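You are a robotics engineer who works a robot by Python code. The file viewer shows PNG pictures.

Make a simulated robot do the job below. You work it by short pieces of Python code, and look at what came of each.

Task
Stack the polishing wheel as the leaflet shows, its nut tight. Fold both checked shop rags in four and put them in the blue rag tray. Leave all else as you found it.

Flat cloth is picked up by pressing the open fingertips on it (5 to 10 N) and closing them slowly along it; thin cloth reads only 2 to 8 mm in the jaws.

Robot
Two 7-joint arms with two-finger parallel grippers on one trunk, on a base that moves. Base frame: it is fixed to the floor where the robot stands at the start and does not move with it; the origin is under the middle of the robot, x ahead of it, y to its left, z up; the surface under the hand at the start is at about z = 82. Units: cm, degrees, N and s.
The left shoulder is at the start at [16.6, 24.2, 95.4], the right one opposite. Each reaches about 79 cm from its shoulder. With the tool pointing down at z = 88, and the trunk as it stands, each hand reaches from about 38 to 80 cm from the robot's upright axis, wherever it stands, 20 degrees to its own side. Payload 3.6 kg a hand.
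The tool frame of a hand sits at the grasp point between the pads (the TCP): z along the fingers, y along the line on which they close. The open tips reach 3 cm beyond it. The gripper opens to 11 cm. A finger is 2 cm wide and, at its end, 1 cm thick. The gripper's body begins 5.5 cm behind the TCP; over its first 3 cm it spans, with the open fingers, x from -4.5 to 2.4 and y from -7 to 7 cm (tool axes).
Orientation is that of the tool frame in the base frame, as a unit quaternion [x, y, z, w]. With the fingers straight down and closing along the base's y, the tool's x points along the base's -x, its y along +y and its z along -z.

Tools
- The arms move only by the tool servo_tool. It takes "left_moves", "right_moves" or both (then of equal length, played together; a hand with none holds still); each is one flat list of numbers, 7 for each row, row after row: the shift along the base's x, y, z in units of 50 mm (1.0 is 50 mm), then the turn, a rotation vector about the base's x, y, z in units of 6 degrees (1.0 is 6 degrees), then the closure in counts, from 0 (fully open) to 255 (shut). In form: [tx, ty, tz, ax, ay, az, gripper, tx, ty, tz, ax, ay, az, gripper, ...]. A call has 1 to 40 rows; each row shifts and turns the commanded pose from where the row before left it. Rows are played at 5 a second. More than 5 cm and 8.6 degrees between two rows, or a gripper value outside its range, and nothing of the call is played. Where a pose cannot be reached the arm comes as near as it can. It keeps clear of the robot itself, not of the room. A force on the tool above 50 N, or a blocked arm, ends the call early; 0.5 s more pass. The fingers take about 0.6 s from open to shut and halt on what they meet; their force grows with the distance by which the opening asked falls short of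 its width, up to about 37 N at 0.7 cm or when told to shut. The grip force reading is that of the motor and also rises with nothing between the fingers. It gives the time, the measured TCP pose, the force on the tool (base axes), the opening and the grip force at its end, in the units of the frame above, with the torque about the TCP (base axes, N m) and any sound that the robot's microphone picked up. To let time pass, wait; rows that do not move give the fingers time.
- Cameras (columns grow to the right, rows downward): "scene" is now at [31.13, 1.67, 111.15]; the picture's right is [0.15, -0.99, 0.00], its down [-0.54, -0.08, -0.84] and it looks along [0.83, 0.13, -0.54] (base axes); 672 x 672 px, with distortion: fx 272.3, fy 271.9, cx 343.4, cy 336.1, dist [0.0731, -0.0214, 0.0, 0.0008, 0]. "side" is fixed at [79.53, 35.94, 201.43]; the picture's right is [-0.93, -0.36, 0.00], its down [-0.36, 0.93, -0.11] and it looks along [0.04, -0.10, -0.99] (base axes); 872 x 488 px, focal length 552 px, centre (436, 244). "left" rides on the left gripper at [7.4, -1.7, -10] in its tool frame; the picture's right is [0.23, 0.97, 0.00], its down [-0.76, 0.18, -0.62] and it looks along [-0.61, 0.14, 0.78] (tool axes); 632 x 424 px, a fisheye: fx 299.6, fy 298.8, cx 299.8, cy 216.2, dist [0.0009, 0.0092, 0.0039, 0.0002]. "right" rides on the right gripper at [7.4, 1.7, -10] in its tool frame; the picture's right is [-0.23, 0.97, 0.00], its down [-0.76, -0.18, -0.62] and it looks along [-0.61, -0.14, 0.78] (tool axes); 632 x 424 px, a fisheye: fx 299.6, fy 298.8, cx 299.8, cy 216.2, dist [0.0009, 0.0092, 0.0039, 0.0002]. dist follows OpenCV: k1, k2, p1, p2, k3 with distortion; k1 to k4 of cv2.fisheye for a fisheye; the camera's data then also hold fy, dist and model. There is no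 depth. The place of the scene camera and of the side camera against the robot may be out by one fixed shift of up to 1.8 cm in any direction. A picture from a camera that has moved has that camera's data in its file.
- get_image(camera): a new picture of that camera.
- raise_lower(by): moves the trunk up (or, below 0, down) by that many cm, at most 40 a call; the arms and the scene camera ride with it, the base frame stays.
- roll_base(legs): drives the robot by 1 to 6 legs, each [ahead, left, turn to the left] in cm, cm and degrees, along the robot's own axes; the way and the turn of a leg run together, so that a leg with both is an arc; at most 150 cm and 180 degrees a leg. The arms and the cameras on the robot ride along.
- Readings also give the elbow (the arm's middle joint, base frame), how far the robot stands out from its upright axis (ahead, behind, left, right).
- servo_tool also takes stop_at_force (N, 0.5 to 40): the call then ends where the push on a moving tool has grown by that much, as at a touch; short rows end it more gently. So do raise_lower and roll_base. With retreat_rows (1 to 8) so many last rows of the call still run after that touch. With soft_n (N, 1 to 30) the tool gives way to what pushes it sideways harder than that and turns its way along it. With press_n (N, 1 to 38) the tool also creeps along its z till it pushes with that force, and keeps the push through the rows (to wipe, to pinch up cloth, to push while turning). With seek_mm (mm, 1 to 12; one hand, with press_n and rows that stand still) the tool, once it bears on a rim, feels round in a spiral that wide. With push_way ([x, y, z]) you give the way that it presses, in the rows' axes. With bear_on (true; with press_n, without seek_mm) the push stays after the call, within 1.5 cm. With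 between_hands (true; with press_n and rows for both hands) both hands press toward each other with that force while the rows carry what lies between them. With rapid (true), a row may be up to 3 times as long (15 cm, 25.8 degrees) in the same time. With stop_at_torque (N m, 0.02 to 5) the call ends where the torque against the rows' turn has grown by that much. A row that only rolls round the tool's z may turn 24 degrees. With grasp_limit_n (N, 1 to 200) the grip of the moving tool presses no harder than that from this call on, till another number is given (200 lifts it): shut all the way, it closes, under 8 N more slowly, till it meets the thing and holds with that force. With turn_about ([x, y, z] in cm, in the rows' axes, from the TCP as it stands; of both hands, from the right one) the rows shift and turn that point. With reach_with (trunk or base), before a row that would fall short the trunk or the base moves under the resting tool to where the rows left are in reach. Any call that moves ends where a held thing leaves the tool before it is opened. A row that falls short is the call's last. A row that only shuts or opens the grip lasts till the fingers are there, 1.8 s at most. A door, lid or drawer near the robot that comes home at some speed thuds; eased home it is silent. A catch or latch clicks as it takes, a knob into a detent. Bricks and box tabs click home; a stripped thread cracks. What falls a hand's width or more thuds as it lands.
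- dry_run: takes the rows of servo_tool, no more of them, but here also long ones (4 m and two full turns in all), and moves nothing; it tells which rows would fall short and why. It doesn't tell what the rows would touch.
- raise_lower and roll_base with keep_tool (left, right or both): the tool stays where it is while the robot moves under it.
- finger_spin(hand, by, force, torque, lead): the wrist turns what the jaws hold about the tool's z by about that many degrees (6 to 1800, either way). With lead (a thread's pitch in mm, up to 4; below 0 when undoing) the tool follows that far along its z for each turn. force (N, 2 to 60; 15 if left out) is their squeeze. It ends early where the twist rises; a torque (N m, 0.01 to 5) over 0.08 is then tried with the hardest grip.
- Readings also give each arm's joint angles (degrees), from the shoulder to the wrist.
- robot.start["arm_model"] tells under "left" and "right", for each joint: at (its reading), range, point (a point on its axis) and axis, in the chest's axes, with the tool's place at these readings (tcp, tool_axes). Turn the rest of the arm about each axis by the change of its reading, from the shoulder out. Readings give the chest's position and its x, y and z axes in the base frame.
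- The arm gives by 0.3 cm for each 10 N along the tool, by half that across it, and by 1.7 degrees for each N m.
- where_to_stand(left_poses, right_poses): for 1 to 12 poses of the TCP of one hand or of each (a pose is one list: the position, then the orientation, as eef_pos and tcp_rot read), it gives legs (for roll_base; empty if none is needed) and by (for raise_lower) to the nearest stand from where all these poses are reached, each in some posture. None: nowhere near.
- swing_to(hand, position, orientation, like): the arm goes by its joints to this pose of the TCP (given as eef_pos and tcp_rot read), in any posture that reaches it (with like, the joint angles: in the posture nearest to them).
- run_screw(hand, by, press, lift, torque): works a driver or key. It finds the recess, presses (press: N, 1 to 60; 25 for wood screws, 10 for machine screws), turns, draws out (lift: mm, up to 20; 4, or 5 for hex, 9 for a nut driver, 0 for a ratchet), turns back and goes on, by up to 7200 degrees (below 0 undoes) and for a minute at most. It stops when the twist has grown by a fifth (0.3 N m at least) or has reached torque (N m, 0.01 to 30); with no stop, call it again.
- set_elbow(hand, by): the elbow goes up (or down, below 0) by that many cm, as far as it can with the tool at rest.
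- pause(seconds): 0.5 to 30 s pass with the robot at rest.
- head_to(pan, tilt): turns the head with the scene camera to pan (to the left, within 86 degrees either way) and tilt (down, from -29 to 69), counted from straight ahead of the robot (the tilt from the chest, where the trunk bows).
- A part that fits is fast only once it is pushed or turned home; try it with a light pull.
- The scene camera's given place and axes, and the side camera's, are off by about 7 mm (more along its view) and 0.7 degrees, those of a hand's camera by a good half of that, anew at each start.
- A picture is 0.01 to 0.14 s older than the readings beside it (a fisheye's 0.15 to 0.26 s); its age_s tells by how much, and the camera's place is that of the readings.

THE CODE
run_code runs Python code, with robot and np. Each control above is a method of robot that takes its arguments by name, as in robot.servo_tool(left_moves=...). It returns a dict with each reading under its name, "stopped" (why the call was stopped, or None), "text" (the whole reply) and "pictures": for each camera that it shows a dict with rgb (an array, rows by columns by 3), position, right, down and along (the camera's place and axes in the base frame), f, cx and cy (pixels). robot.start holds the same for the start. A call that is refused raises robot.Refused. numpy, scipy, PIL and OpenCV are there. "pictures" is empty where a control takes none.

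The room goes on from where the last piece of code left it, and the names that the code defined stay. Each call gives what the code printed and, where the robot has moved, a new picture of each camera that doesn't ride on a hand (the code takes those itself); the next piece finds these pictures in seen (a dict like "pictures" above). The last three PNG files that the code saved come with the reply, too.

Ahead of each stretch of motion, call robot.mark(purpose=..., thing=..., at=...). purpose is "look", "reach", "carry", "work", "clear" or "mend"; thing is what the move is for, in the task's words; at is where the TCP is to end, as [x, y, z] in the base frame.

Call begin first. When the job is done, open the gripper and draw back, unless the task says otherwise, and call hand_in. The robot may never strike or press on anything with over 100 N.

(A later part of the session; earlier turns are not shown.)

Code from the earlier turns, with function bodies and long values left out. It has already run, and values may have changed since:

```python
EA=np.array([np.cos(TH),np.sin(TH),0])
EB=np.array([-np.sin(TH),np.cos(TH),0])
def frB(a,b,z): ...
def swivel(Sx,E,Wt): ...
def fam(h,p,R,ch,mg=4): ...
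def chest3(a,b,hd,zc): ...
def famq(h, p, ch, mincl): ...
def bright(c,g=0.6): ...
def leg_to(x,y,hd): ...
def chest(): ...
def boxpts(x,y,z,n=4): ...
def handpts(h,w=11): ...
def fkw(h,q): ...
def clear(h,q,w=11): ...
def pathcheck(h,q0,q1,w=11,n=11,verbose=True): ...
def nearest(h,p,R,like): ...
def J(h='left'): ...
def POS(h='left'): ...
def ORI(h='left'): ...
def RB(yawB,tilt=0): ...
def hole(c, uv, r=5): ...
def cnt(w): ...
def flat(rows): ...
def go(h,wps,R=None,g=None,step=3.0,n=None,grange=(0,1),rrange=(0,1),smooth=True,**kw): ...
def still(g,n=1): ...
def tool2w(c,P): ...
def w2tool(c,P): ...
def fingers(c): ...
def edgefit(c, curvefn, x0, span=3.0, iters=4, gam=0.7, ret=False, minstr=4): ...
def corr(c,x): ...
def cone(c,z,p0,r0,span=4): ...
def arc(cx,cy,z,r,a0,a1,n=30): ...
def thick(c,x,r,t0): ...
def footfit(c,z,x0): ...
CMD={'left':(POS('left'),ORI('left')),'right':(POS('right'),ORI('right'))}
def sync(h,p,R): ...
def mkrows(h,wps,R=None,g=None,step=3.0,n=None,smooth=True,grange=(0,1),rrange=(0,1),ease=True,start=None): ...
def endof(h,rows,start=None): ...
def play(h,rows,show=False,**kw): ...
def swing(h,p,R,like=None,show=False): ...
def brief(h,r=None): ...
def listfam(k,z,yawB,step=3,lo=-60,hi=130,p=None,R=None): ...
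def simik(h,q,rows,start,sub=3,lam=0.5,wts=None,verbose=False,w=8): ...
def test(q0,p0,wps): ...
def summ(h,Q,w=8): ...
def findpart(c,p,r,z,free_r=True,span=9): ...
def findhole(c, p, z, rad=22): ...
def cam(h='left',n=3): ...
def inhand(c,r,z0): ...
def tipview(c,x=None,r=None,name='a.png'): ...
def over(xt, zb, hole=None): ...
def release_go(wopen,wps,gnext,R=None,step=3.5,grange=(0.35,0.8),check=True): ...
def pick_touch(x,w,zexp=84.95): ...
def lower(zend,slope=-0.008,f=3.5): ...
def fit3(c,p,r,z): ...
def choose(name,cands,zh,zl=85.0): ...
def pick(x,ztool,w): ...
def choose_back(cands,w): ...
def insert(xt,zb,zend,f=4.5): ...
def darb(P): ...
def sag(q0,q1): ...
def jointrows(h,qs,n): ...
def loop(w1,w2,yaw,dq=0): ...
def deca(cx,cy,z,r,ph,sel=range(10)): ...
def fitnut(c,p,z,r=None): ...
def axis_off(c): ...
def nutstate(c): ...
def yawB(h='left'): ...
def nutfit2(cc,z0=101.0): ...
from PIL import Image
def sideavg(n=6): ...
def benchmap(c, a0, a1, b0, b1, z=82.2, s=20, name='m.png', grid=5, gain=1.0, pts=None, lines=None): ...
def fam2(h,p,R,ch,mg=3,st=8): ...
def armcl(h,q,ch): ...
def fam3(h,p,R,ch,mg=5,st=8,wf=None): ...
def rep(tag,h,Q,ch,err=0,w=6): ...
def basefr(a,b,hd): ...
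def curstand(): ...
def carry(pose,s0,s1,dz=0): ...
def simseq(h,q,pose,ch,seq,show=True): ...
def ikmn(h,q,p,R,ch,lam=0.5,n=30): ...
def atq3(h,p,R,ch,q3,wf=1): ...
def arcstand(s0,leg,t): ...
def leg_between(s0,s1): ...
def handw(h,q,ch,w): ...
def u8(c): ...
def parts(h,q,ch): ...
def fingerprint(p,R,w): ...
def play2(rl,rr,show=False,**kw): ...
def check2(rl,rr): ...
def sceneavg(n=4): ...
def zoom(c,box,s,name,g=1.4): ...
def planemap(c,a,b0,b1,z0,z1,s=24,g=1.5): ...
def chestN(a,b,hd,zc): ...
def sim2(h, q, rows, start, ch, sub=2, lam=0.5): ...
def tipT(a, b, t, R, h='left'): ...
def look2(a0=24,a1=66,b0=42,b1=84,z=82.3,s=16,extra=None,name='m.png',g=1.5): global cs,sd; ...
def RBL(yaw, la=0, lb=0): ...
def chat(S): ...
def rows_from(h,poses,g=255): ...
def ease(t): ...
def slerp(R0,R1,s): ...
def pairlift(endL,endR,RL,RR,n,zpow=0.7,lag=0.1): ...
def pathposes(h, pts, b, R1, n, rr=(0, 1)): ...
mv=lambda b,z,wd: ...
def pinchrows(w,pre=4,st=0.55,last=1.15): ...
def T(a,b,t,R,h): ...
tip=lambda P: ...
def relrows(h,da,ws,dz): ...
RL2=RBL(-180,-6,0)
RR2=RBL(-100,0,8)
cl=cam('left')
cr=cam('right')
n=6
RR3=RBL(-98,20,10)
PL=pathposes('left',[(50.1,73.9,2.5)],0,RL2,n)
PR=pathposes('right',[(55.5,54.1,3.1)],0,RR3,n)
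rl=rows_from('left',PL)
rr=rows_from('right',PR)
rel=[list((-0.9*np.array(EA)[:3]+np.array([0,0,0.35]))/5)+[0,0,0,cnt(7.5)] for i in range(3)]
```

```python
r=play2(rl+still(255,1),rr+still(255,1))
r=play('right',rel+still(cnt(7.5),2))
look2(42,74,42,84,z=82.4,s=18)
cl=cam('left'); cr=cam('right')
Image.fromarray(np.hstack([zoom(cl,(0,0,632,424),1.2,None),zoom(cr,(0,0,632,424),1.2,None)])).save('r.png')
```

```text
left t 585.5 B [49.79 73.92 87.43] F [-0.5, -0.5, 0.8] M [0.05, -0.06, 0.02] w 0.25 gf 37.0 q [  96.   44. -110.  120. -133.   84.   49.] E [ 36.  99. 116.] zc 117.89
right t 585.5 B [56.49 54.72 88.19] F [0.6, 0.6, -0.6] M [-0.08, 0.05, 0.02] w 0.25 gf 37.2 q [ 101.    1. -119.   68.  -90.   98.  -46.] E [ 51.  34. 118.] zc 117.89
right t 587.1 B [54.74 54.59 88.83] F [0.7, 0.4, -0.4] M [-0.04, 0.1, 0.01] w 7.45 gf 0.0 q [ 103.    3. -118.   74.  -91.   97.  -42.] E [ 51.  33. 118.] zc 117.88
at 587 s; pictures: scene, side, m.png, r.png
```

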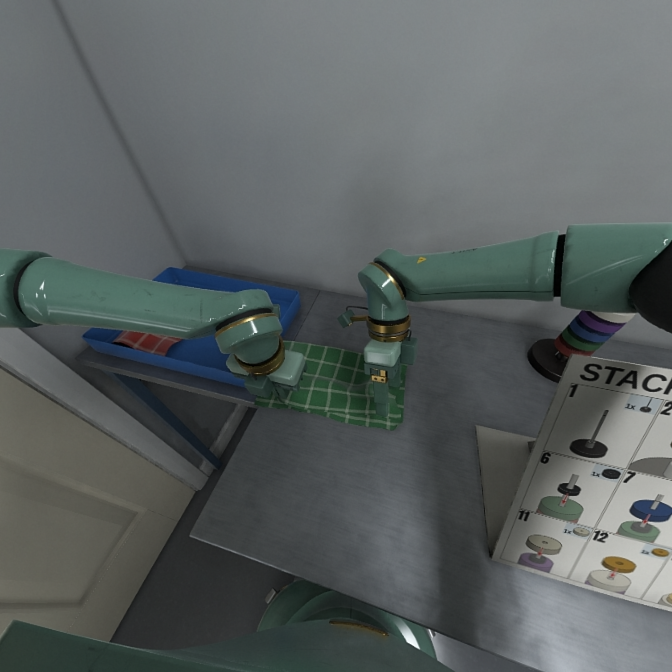

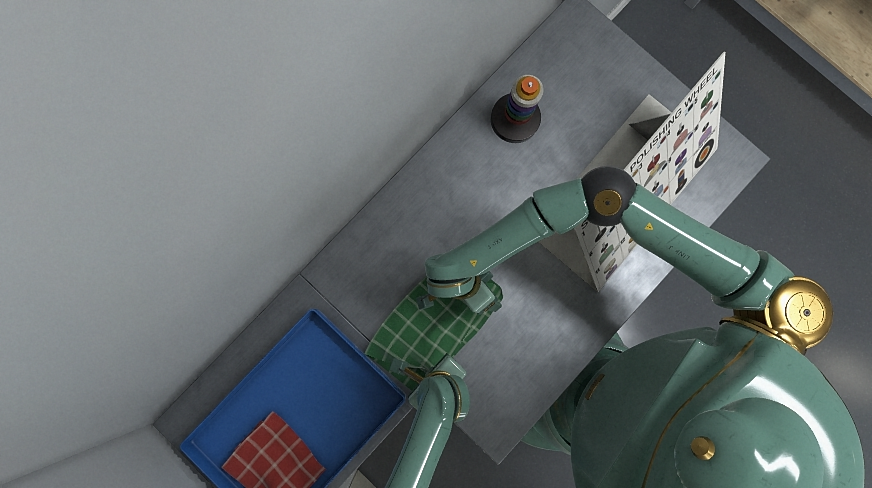

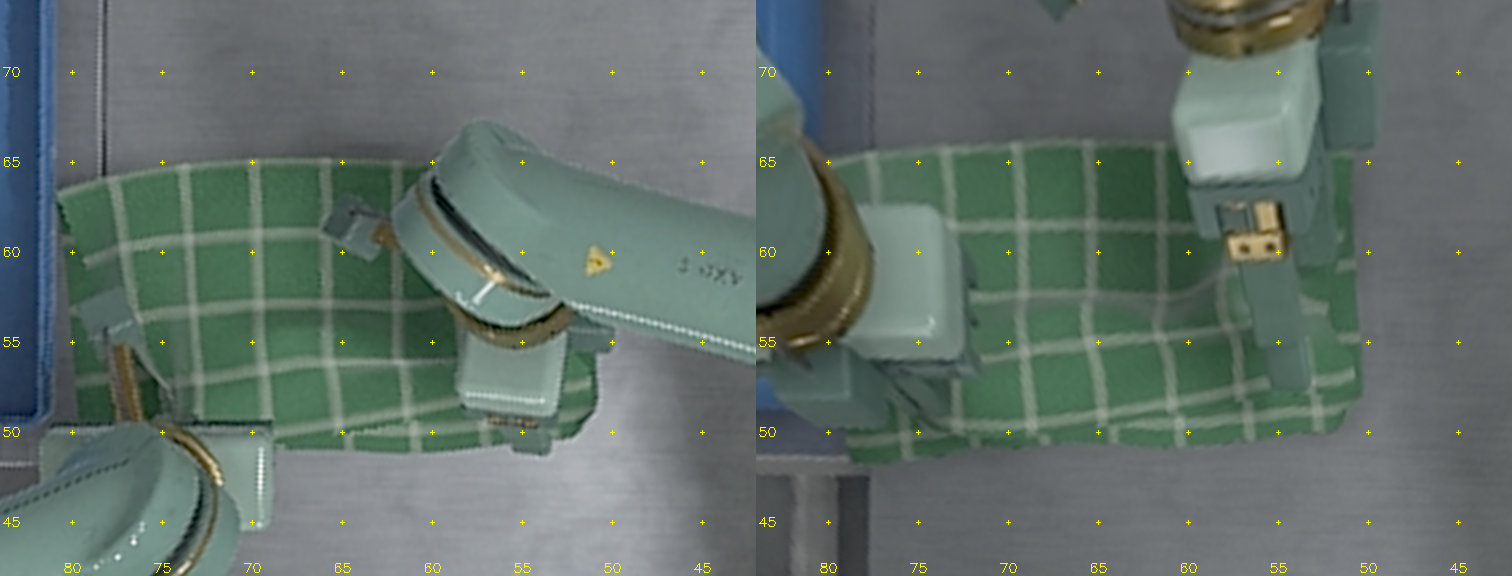

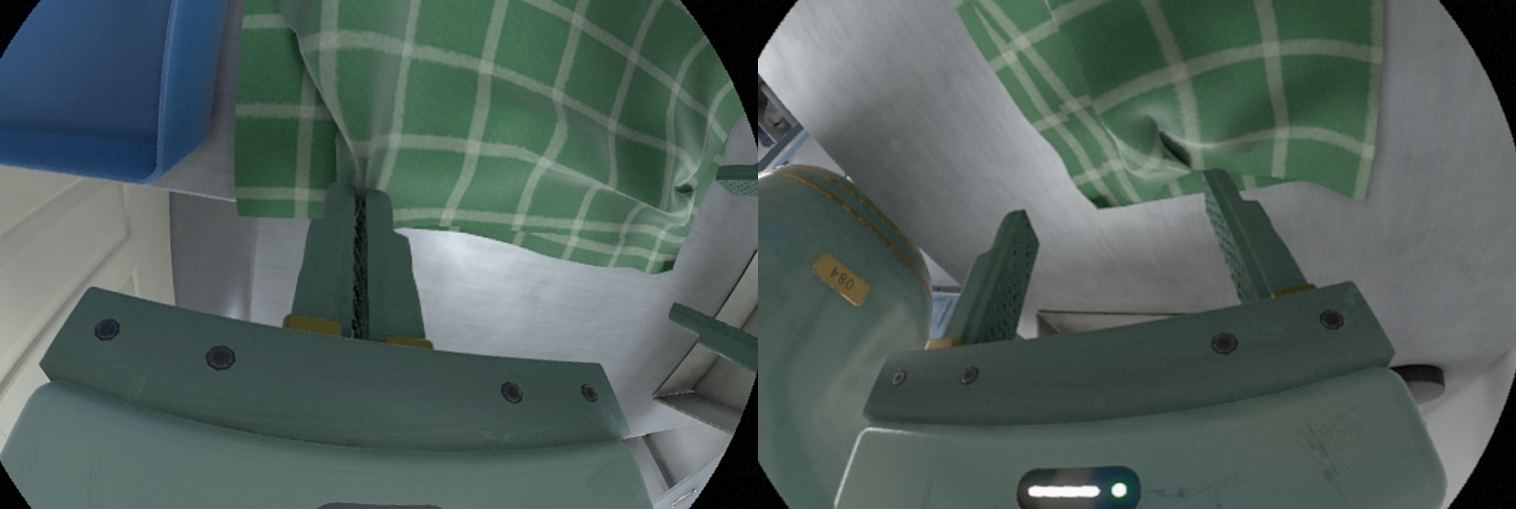

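```python
CMD['right']=(POS('right'),ORI('right')); CMD['left']=(POS('left'),ORI('left'))
robot.mark(purpose='clear',thing='green checked shop rag, folded once',at=[float(x) for x in frB(52,75,91)])
rel=[list((0.5*np.array(EB)[:3]+np.array([0,0,0.35]))/5)+[0,0,0,cnt(6)] for i in range(3)]
rel[0][:3]=[0,0,0]
r=play('left',rel+still(cnt(6),1))
CMD['left']=(POS('left'),ORI('left'))
look2(42,74,42,84,z=82.4,s=18)
cl=cam('left'); cr=cam('right')
Image.fromarray(np.hstack([zoom(cl,(100,0,532,300),1.75,None),zoom(cr,(150,0,582,300),1.75,None)])).save('r.png')
RLp=RB(-180); RRp=RB(0)
n=22
rl=mkrows('left',[frB(51,76.5,91.5),frB(57,77,92.5),frB(63,73.5,93),frB(64.3,66.3,92)],RLp,n=n,g=cnt(4.6))
rr=mkrows('right',[frB(53.5,53.6,92),frB(51,55,93),frB(50.3,59,93),frB(50.8,64,92)],RRp,n=n,g=cnt(4.6),rrange=(0.03,0.85))
check2(rl,rr); print(max(np.linalg.norm(x[3:6])*6 for x in rr))
```

```text
left t 588.6 B [49.81 74.92 88.1 ] F [-0.3, -0.5, 0.8] M [0.08, -0.02, 0.02] w 5.94 gf 0.1 q [  98.   46. -110.  121. -132.   84.   48.] E [ 36. 100. 116.] zc 117.89
chk        l q [ 100.   16. -104.   75. -113.   92.   24.] E [ 44.  86. 117.] mg 23(j4) arm 25.9 hand 25.0 wall 10.9 arb 36.2 err 0.00
chk        r q [ 109.   -4. -113.   88. -101.   79. -107.] E [ 50.  37. 122.] mg 19(j2) arm 4.8 hand 12.1 wall 20.2 arb 29.9 err 0.00
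n 22 hand-hand min 3.1 end 4.6 elbow/leaflet min [10.3 10.4  9.3  9.8]
6.905420832881239
at 589 s; pictures: scene, side, m.png, r.png
```

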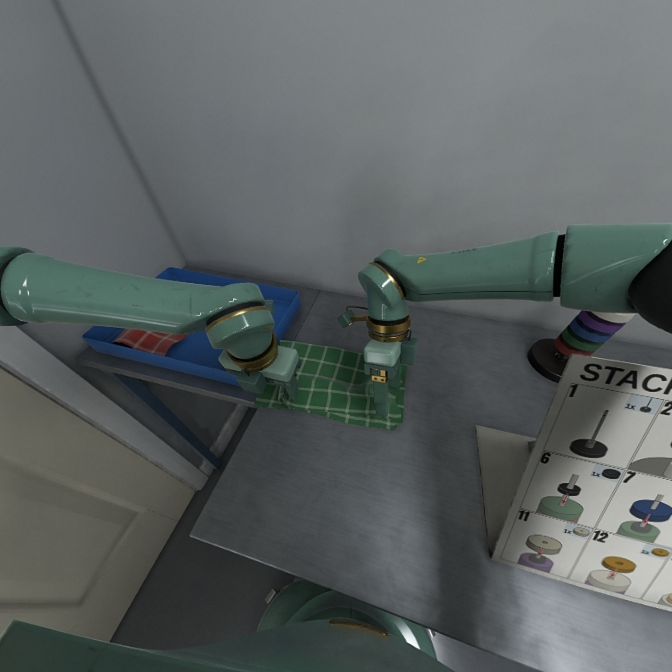

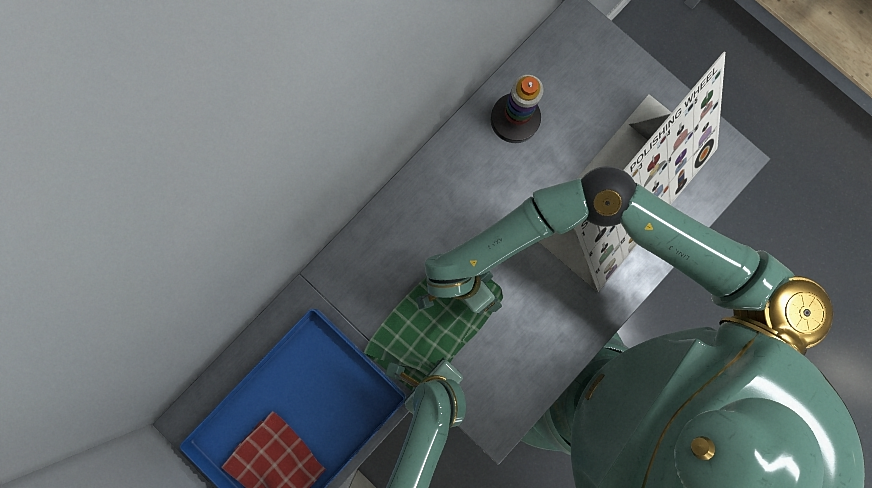

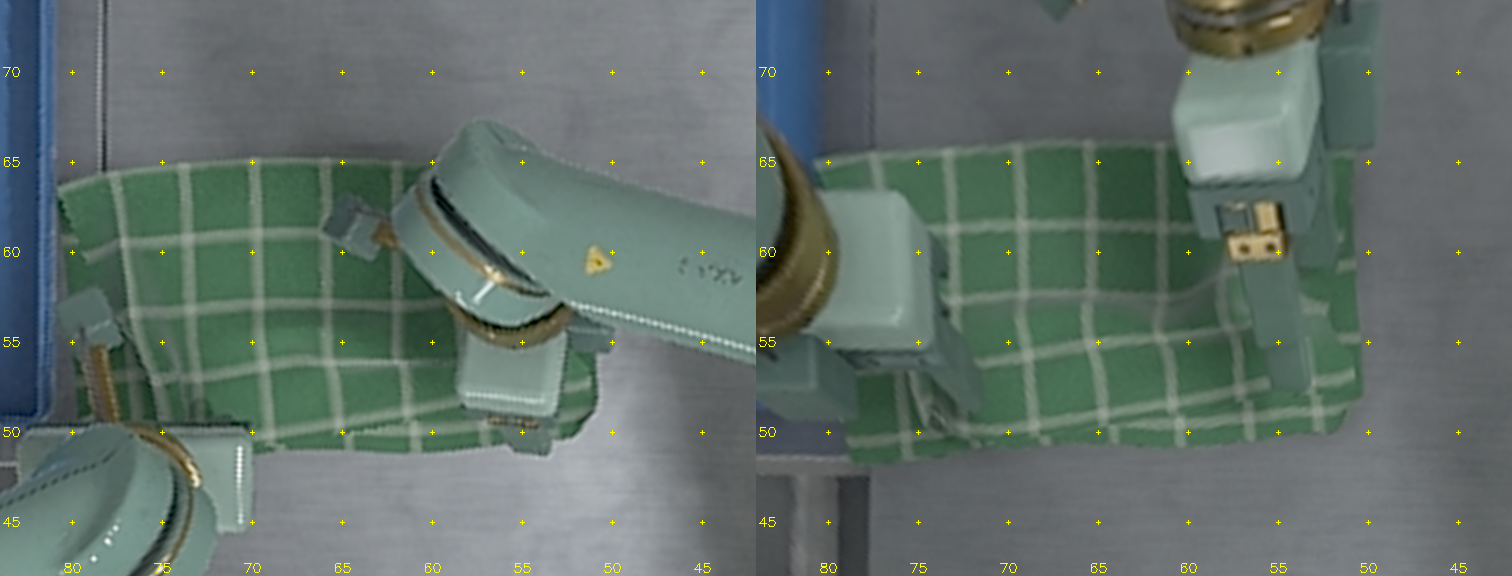

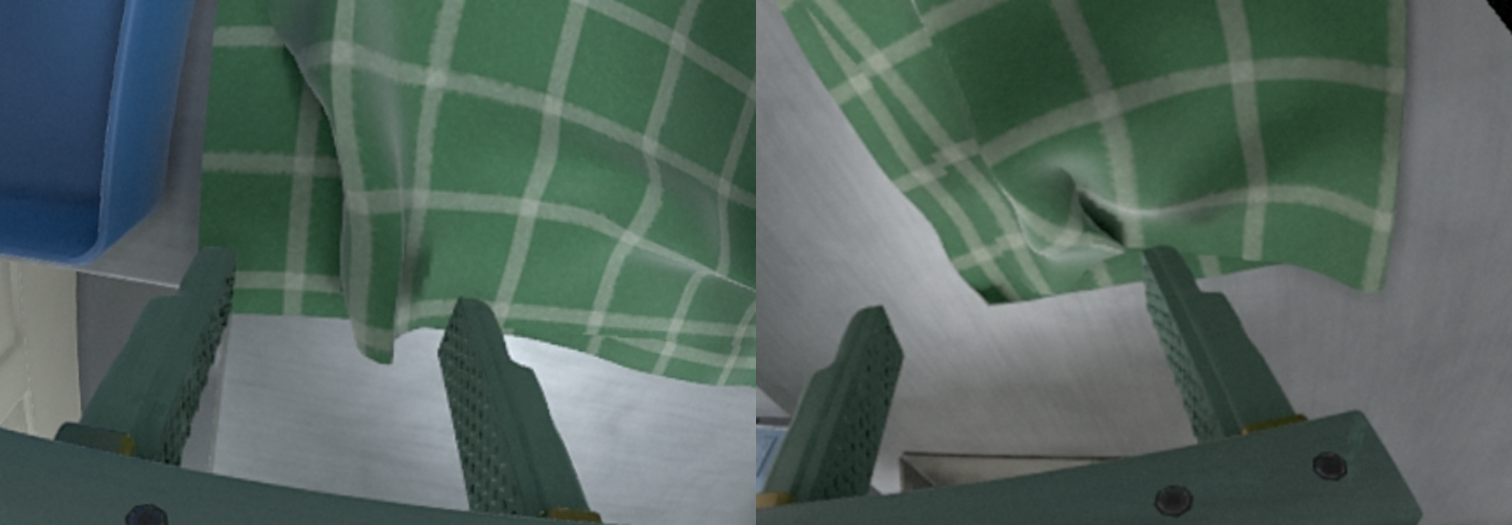

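```python
robot.mark(purpose='reach',thing='green checked shop rag, middle line of the doubled rag',at=[float(x) for x in frB(63.7,65.7,85.3)])
r=play2(rl+still(cnt(4.6),2),rr+still(cnt(4.6),2))
look2(42,74,42,84,z=82.4,s=18)
cl=cam('left'); cr=cam('right')
fp=fingerprint(frB(63.7,65.7,85),RLp,4.6)+fingerprint(frB(51.3,64.7,85),RRp,4.6)
i1=benchmap(u8(cl),44,70,46,84,z=82.4,s=20,name=None,gain=1.5,lines=fp)
i2=benchmap(u8(cr),44,70,46,84,z=82.7,s=20,name=None,gain=1.5,lines=fp)
Image.fromarray(np.hstack([i1,i2])).save('r.png')
```

```text
left t 593.4 B [64.31 66.29 91.96] F [-0.3, -0.4, 0.7] M [0.06, -0.03, 0.01] w 4.75 gf 0.1 q [ 100.   17. -104.   75. -112.   91.   24.] E [ 44.  86. 118.] zc 117.88
right t 593.4 B [50.78 64.   92.01] F [0.5, 0.4, -0.1] M [-0.05, 0.06, 0.0] w 4.54 gf 0.1 q [ 109.   -4. -113.   88. -101.   79. -107.] E [ 50.  37. 122.] zc 117.88
at 593 s; pictures: scene, side, m.png, r.png
```

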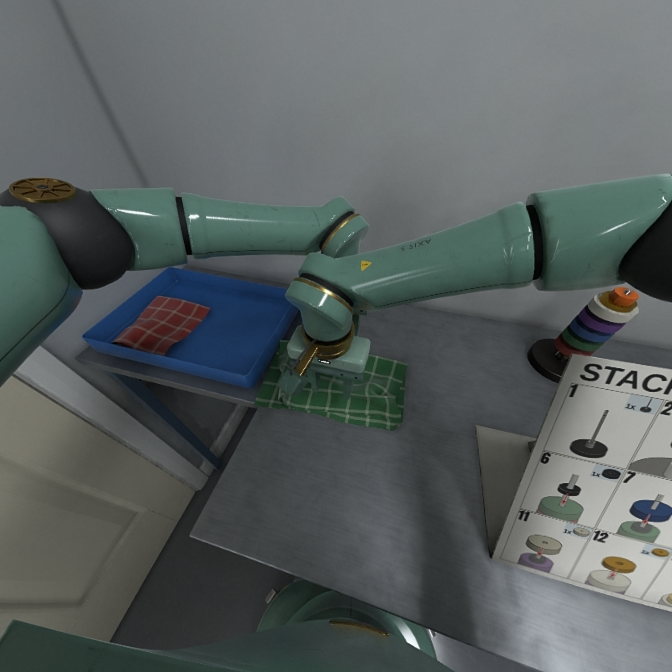

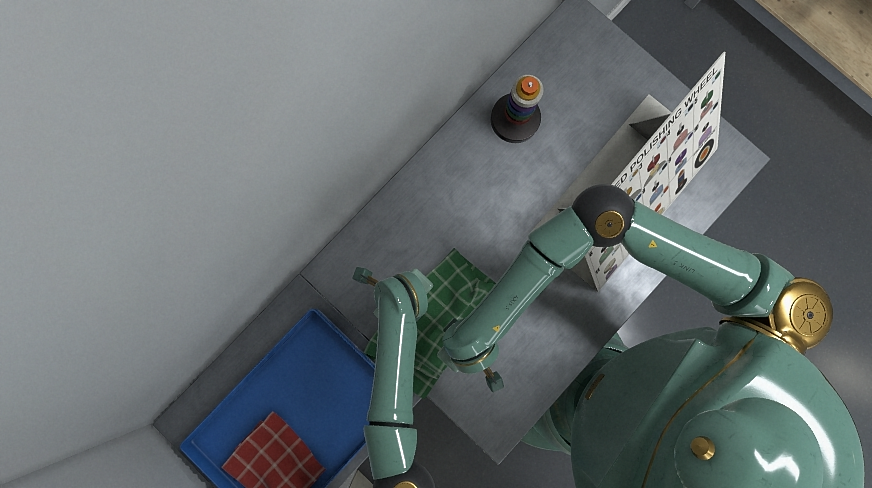

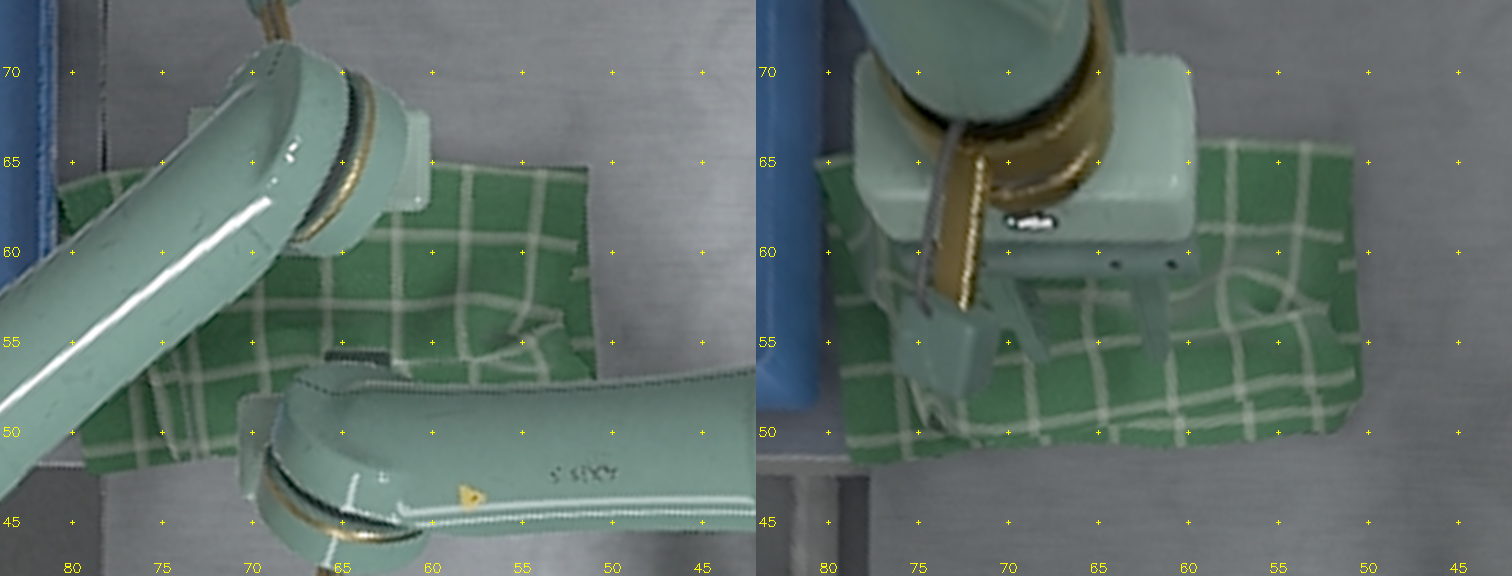

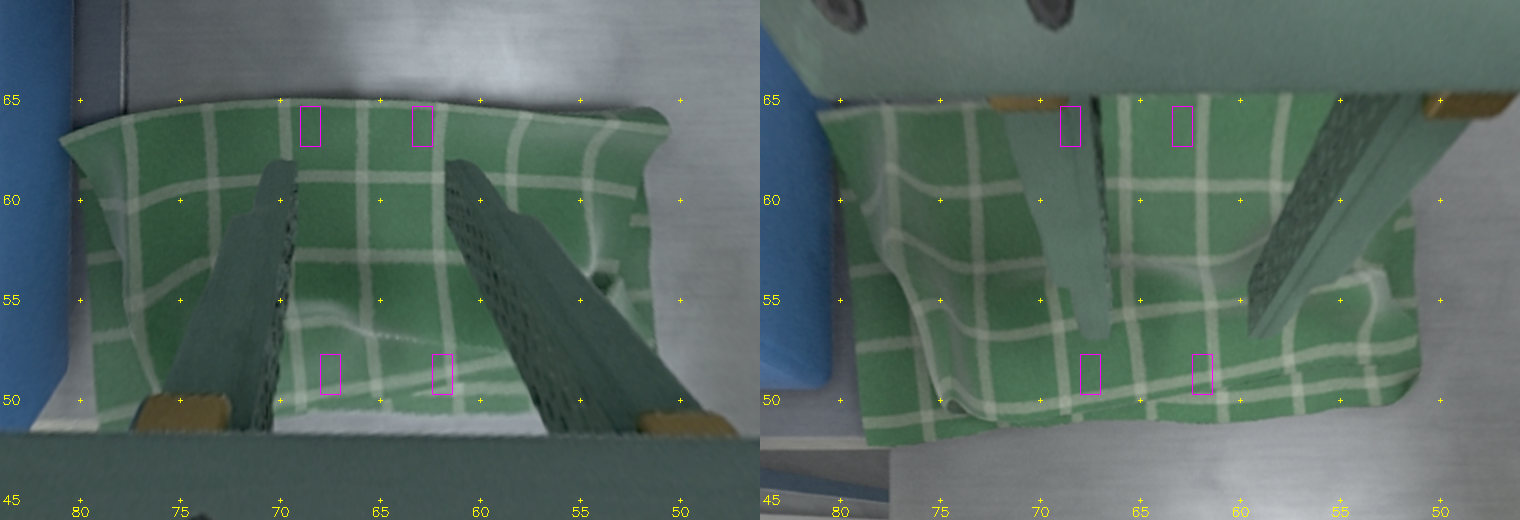

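```python
CMD['right']=(POS('right'),ORI('right')); CMD['left']=(POS('left'),ORI('left'))
RLp=RBL(-176,0,-0.6); RRp=RBL(4,0,0.4)
rl=mkrows('left',[tipT(63.65,66.05,0.75,RLp,'left')],RLp,n=6,g=cnt(4.6))
rr=mkrows('right',[tipT(51.6,65.05,0.7,RRp,'right')],RRp,n=6,g=cnt(4.6))
check2(rl,rr)
r=play2(rl,rr)
pr=still(cnt(4.6),5)+[[0]*6+[cnt(w)] for w in (4.1,3.6,3.1,2.6,2.1,1.6)]+still(255,3)
r=play2(pr,pr,press_n=7)
cl=cam('left'); cr=cam('right')
Image.fromarray(np.hstack([zoom(cl,(150,40,470,280),2.4,None),zoom(cr,(180,40,500,280),2.4,None)])).save('s.png')
look2(42,74,42,84,z=82.4,s=18)
```

```text
chk        l q [  93.   15. -106.   73. -116.   86.   31.] E [ 44.  85. 114.] mg 38(j2) arm 25.3 hand 25.2 wall 11.0 arb 36.0 err 0.00
chk        r q [ 102.   -8. -118.   80. -103.   75. -112.] E [ 50.  39. 118.] mg 15(j2) arm 4.0 hand 19.5 wall 29.1 arb 38.9 err 0.00
n 6 hand-hand min 3.1 end 3.1 elbow/leaflet min [ 9.5  9.5  9.2 11.7]
left t 595.1 B [63.61 66.02 85.65] F [-0.3, -0.6, 0.9] M [0.08, -0.03, 0.01] w 4.75 gf 0.1 q [  93.   15. -106.   72. -115.   86.   30.] E [ 44.  85. 114.] zc 117.88
right t 595.1 B [51.61 65.09 85.97] F [0.6, 0.6, -0.3] M [-0.08, 0.07, 0.0] w 4.54 gf 0.1 q [ 102.   -8. -118.   80. -103.   74. -112.] E [ 50.  39. 118.] zc 117.88
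left t 603.0 B [63.66 65.97 84.96] F [-0.9, 0.7, 6.6] M [0.06, 0.01, 0.01] w 0.65 gf 6.1 q [  92.   14. -106.   71. -115.   86.   30.] E [ 44.  85. 113.] zc 117.87
right t 603.0 B [51.57 65.12 85.4 ] F [0.8, -0.2, 6.3] M [-0.06, 0.15, 0.0] w 0.76 gf 6.1 q [ 101.   -8. -118.   80. -103.   74. -112.] E [ 50.  39. 117.] zc 117.87
at 603 s; pictures: scene, side, s.png, m.png
```

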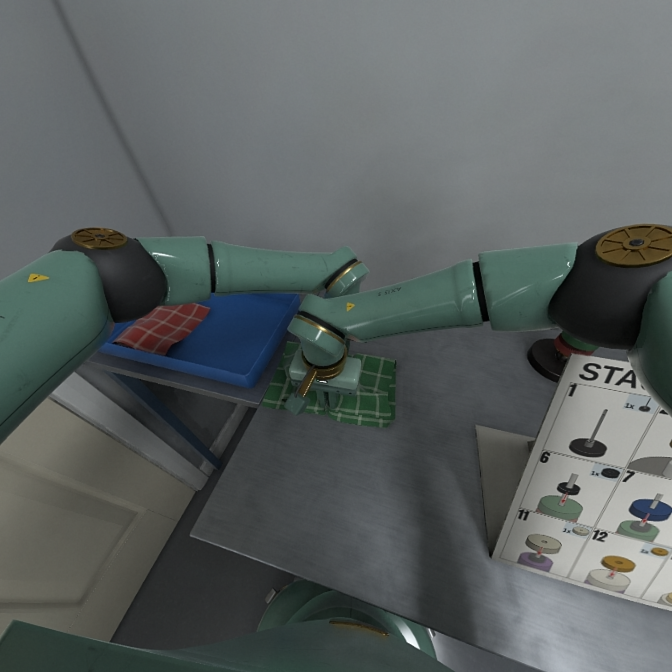

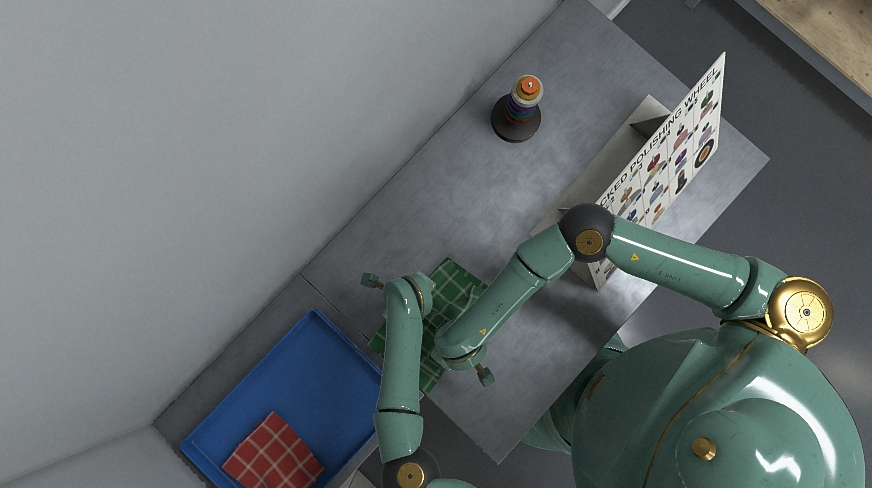

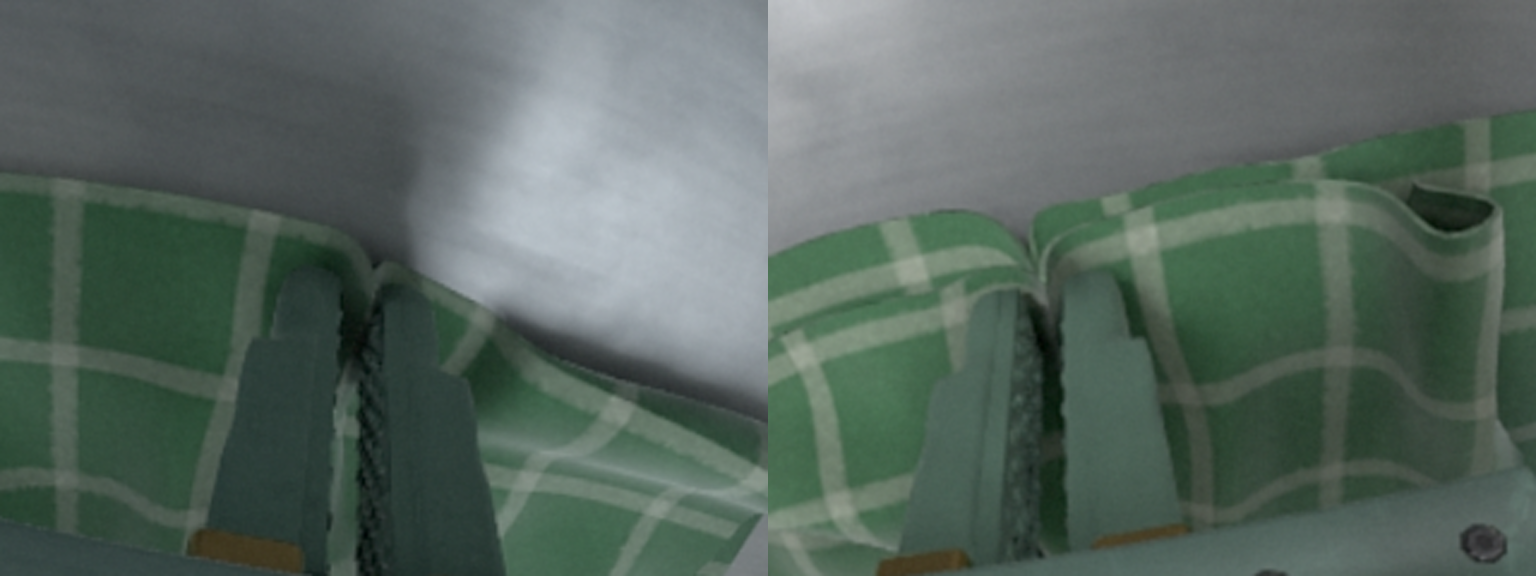

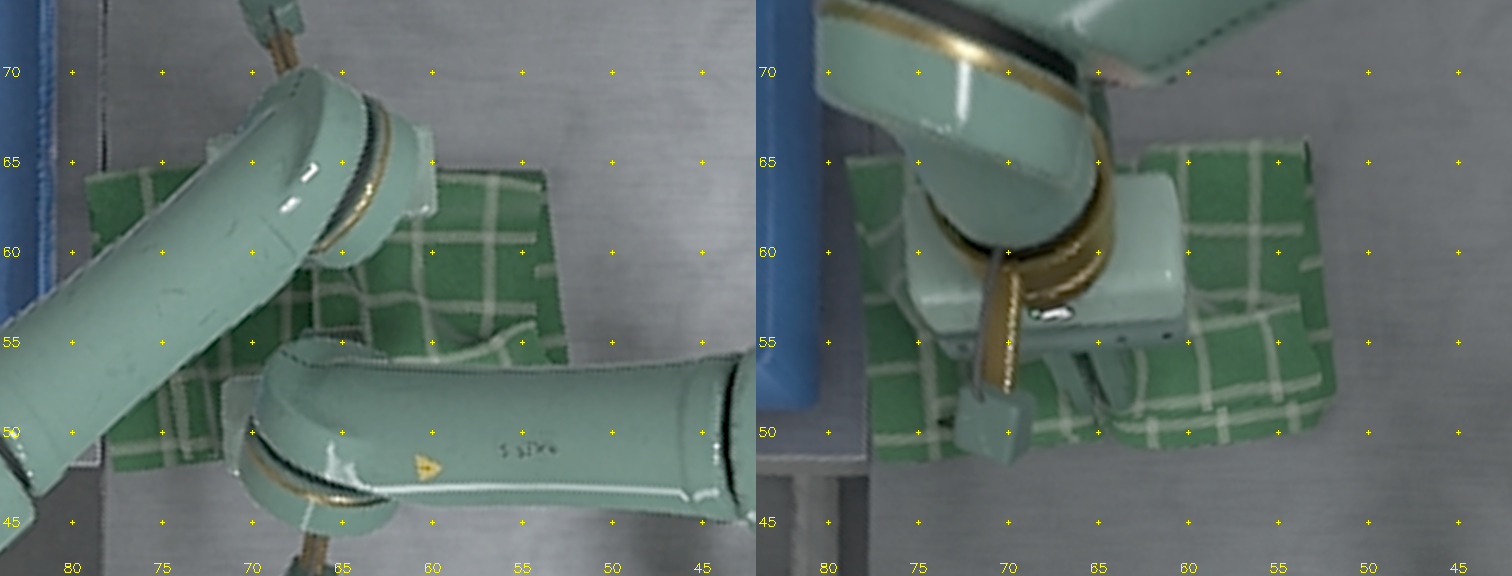

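```python
CMD['right']=(POS('right'),ORI('right')); CMD['left']=(POS('left'),ORI('left'))
RLp=RB(-180); RRp=RB(0)
n=20
PL=pathposes('left',[(63.9,65.3,4.5),(64.6,61.5,11.5),(65.3,56.5,15.5),(65.5,52.5,16.5)],0,RLp,n)
PR=pathposes('right',[(51.95,64.6,4.5),(52.65,61.2,11.5),(53.35,56.5,15.5),(53.55,52.5,16.5)],0,RRp,n)
rl=rows_from('left',PL); rr=rows_from('right',PR); check2(rl,rr)
print([round(float(np.linalg.norm(tip(a)-tip(b))),2) for a,b in zip(PL,PR)], np.linalg.norm(tip(CMD['left'])-tip(CMD['right'])))
```

```text
chk        l q [ 108.   -7. -102.   53. -107.  103.   19.] E [ 45.  73. 122.] mg 16(j2) arm 18.5 hand 14.9 wall 9.7 arb 23.8 err 0.00
chk        r q [ 123.   18. -112.  105.  -95.   85. -118.] E [ 49.  25. 129.] mg 15(j2) arm 4.1 hand 7.8 wall 27.2 arb 28.7 err 0.00
n 20 hand-hand min 3.0 end 3.0 elbow/leaflet min [ 9.6  9.6  9.3 11.7]
[12.08, 12.05, 12.02, 12.0, 11.97, 11.96, 11.95, 11.95, 11.95, 11.96, 11.96, 11.95, 11.95, 11.95, 11.95, 11.95, 11.95, 11.95, 11.95, 11.96] 12.102245389015794
at 603 s; pictures: none, as the robot has not moved
```

```python
robot.mark(purpose='work',thing='green checked shop rag: second fold, lift the middle line',at=[float(x) for x in PL[-1][0]])
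r=play2(rl+still(255,3),rr+still(255,3))
cl=cam('left'); cr=cam('right'); cs=sceneavg(3); sd=sideavg(3)
Image.fromarray(np.hstack([zoom(cl,(100,0,532,300),1.75,None),zoom(cr,(100,0,532,300),1.75,None)])).save('r.png')
Image.fromarray(np.hstack([zoom(cs,(330,300,470,440),5,None,1.5),zoom(sd,(400,210,540,350),5,None,1.5)])).save('m.png')
```

```text
left t 608.0 B [ 65.47  52.61 101.11] F [-0.2, -0.5, 0.5] M [0.07, -0.02, 0.02] w 0.61 gf 4.4 q [ 108.   -7. -102.   54. -107.  102.   21.] E [ 46.  74. 122.] zc 117.89
right t 608.0 B [ 53.61  52.52 101.46] F [0.7, 0.3, -0.1] M [-0.05, 0.09, 0.01] w 0.25 gf 32.5 q [ 123.   18. -112.  105.  -95.   85. -117.] E [ 49.  25. 129.] zc 117.89
at 608 s; pictures: scene, side, r.png, m.png
```

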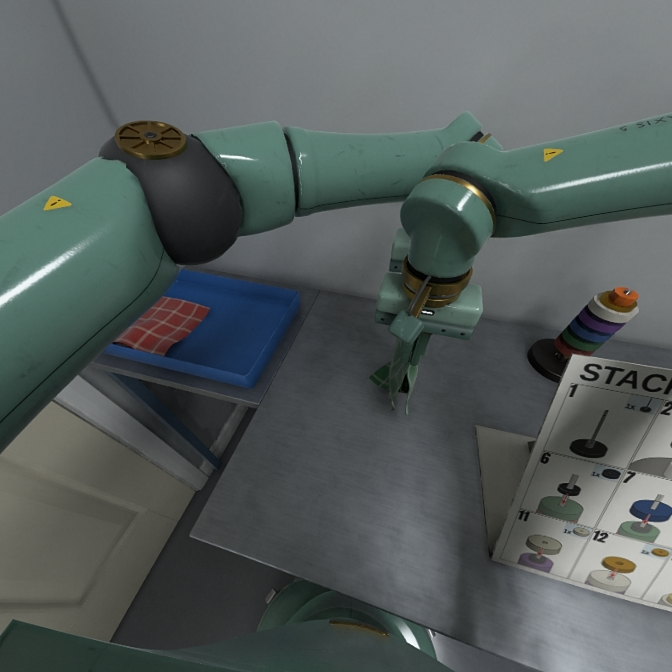

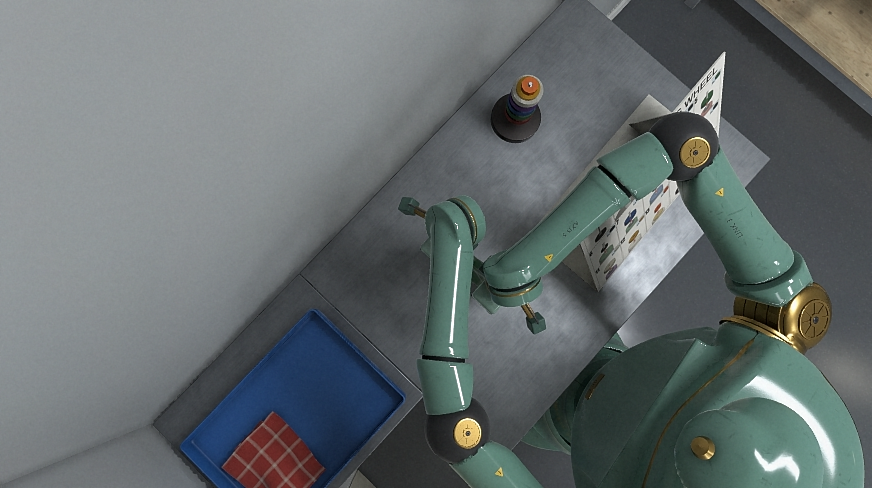

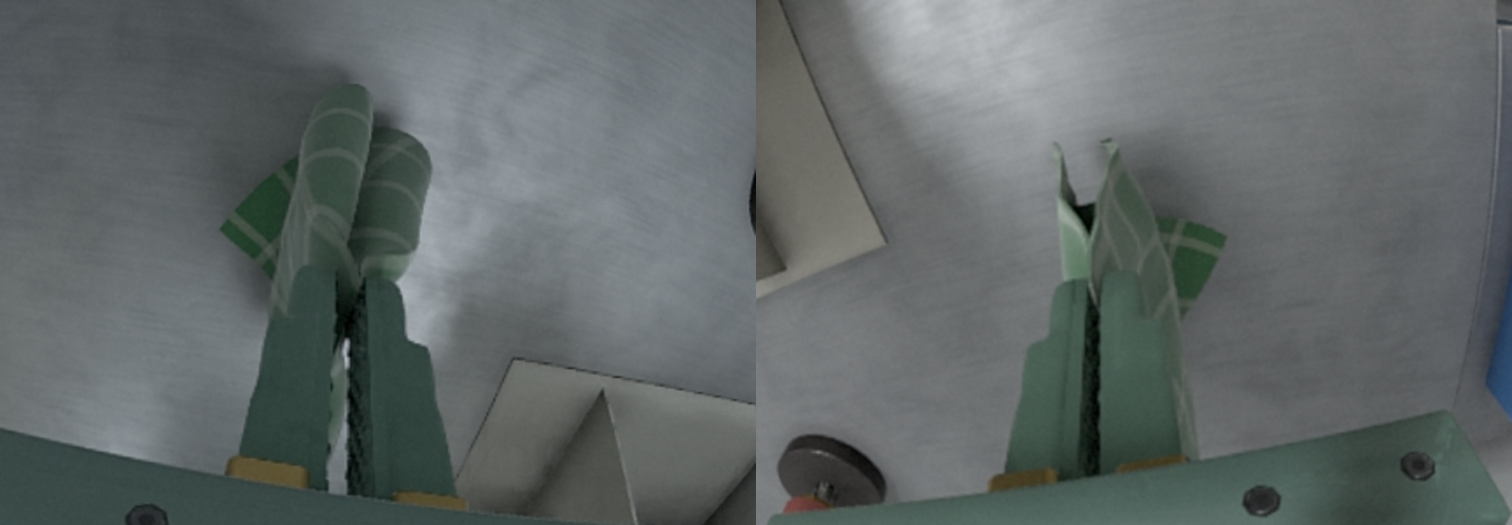

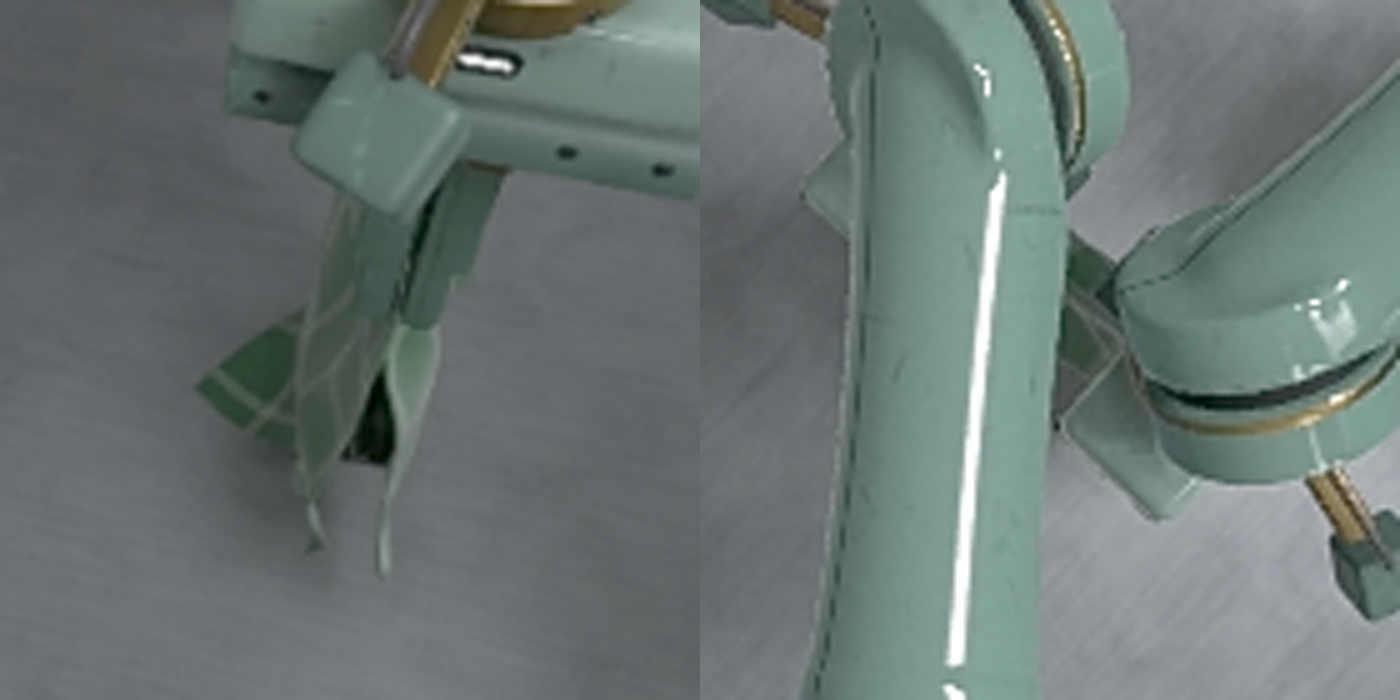

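```python
CMD['right']=(POS('right'),ORI('right')); CMD['left']=(POS('left'),ORI('left'))
bt=[(53.5,13.3),(58,11.2),(62.5,8.2),(67,4.5),(70.3,1.4)]
n=20
PL=pathposes('left',[(65.5,b,t) for b,t in bt],0,RLp,n)
PR=pathposes('right',[(53.55,b,t) for b,t in bt],0,RRp,n)
rl=rows_from('left',PL); rr=rows_from('right',PR)
def tailrows(ws,db,dz):
    return [list((d*np.array(EB)[:3]+np.array([0,0,z]))/5)+[0,0,0,cnt(w)] for w,d,z in zip(ws,db,dz)]
tl=tailrows([1.6,2.6,3.6,4.4,4.6,4.6],[0.5,0.6,0.6,0.5,0.3,0],[0,0,0.2,0.8,1.5,2])
check2(rl+tl,rr+tl)
# later poses, side by side
ch=chest()
for lbL,lbR in((20,0),(25,0),(20,-5),(15,-8)):
    RL=RBL(-90,0,lbL); RR=RBL(-90,0,lbR)
    a=mkrows('left',[frB(62,74,95),tipT(54,69,0.5,RL,'left')],RL,start=endof('left',rl+tl),n=20)
    b=mkrows('right',[frB(53,60,95),tipT(54,57,0.5,RR,'right')],RR,start=endof('right',rr+tl),n=20)
    print(lbL,lbR); check2(rl+tl+a,rr+tl+b)
```

```text
chk        l q [ 100.   23. -106.   74. -111.   89.   17.] E [ 43.  90. 117.] mg 17(j2) arm 17.6 hand 14.9 wall 9.8 arb 23.6 err 0.00
chk        r q [ 103.  -22. -114.   56.  -96.   85. -123.] E [ 46.  46. 118.] mg 0(j2) arm 5.0 hand 7.9 wall 27.2 arb 28.6 err 0.00
n 26 hand-hand min 2.9 end 3.0 elbow/leaflet min [10.5 10.5 10.5 13.7]
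20 0
chk        l q [  79.   42.  -91.  103. -116.   75.  121.] E [ 36.  98. 109.] mg 17(j2) arm 17.6 hand 14.9 wall 9.8 arb 23.6 err 0.00
chk        r q [ 100.    7. -115.   92. -111.   76.  -20.] E [ 52.  31. 117.] mg 0(j2) arm 2.1 hand 7.9 wall 24.1 arb 28.6 err 0.00
n 46 hand-hand min 1.5 end 1.5 elbow/leaflet min [8.8 8.9 6.6 6.6]
25 0
chk        l q [  77.   45.  -89.  102. -111.   71.  117.] E [ 35.  99. 109.] mg 17(j2) arm 17.6 hand 14.9 wall 9.8 arb 23.6 err 0.00
chk        r q [ 100.    7. -115.   92. -111.   76.  -20.] E [ 52.  31. 117.] mg 0(j2) arm 2.1 hand 7.9 wall 24.1 arb 28.6 err 0.00
n 46 hand-hand min 1.5 end 2.0 elbow/leaflet min [8.8 8.9 6.6 6.6]
20 -5
chk        l q [  79.   42.  -91.  103. -116.   75.  121.] E [ 36.  98. 109.] mg 17(j2) arm 17.6 hand 14.9 wall 9.8 arb 23.6 err 0.00
chk        r q [  99.   12. -114.   96. -113.   72.  -18.] E [ 52.  29. 116.] mg 0(j2) arm 1.5 hand 7.9 wall 24.0 arb 28.6 err 0.00
n 46 hand-hand min 1.5 end 2.7 elbow/leaflet min [8.2 8.2 6.  5.6]
15 -8
chk        l q [  81.   40.  -93.  104. -121.   79.  123.] E [ 37.  97. 110.] mg 17(j2) arm 17.6 hand 14.9 wall 9.8 arb 23.6 err 0.00
chk        r q [  98.   14. -113.   98. -114.   70.  -18.] E [ 52.  27. 116.] mg 0(j2) arm 1.1 hand 7.9 wall 24.0 arb 28.6 err 0.00
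n 46 hand-hand min 1.2 end 2.6 elbow/leaflet min [7.7 7.7 5.6 5. ]
at 608 s; pictures: none, as the robot has not moved
```

```python
bt=[(53.2,13.4),(57.3,11.3),(61.6,8.3),(66,4.6),(69.2,1.4)]
n=20
PL=pathposes('left',[(67.3,b,t) for b,t in bt],0,RLp,n)
PR=pathposes('right',[(55.35,b,t) for b,t in bt],0,RRp,n)
rl=rows_from('left',PL); rr=rows_from('right',PR)
tl=tailrows([1.6,2.6,3.6,4.4,4.6,4.6],[0.4,0.5,0.5,0.4,0.2,0],[0,0,0.2,0.8,1.5,2])
check2(rl+tl,rr+tl)
robot.mark(purpose='mend',thing='green checked shop rag: inner layer slipped, lay it down doubled',at=[float(x) for x in PL[-1][0]])
r=play2(rl+still(255,2),rr+still(255,2))
cl=cam('left'); cr=cam('right')
look2(44,76,42,84,z=82.4,s=18)
Image.fromarray(np.hstack([zoom(cl,(0,0,632,424),1.2,None),zoom(cr,(0,0,632,424),1.2,None)])).save('r.png')
```

```text
chk        l q [  99.   18. -106.   66. -110.   90.   14.] E [ 44.  87. 117.] mg 14(j2) arm 18.3 hand 15.3 wall 8.0 arb 23.2 err 0.00
chk        r q [ 103.  -19. -114.   57.  -96.   85. -125.] E [ 47.  45. 119.] mg 3(j2) arm 4.4 hand 7.9 wall 25.4 arb 27.6 err 0.00
n 26 hand-hand min 2.9 end 3.0 elbow/leaflet min [ 9.9  9.9  9.9 13.3]
left t 613.2 B [67.01 68.56 87.11] F [-0.3, -0.6, 1.1] M [0.1, -0.05, 0.02] w 0.61 gf 4.8 q [  94.   13. -106.   62. -111.   86.   16.] E [ 45.  85. 114.] zc 117.96
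right t 613.2 B [55.4  68.56 88.01] F [0.6, 0.4, 0.4] M [-0.05, 0.08, 0.01] w 0.25 gf 32.7 q [  89.  -11.  -98.   63. -126.   96. -127.] E [ 49.  41. 112.] zc 117.96
   >> stopped in row 21 (right hand): the arm was blocked (upper arm on something outside); the commanded pose is now the measured one ['the right forearm leant on something, up to 49 N', 'hardest press of base, trunk or arm so far: 67 N', 'stops so far: 1', 'stopped in row 21 (right hand): the arm was blocked (upper arm on something outside); the commanded pose is now the measured one']
at 613 s; hardest press of base, trunk or arm so far: 67 N; pictures: scene, side, m.png, r.png
```

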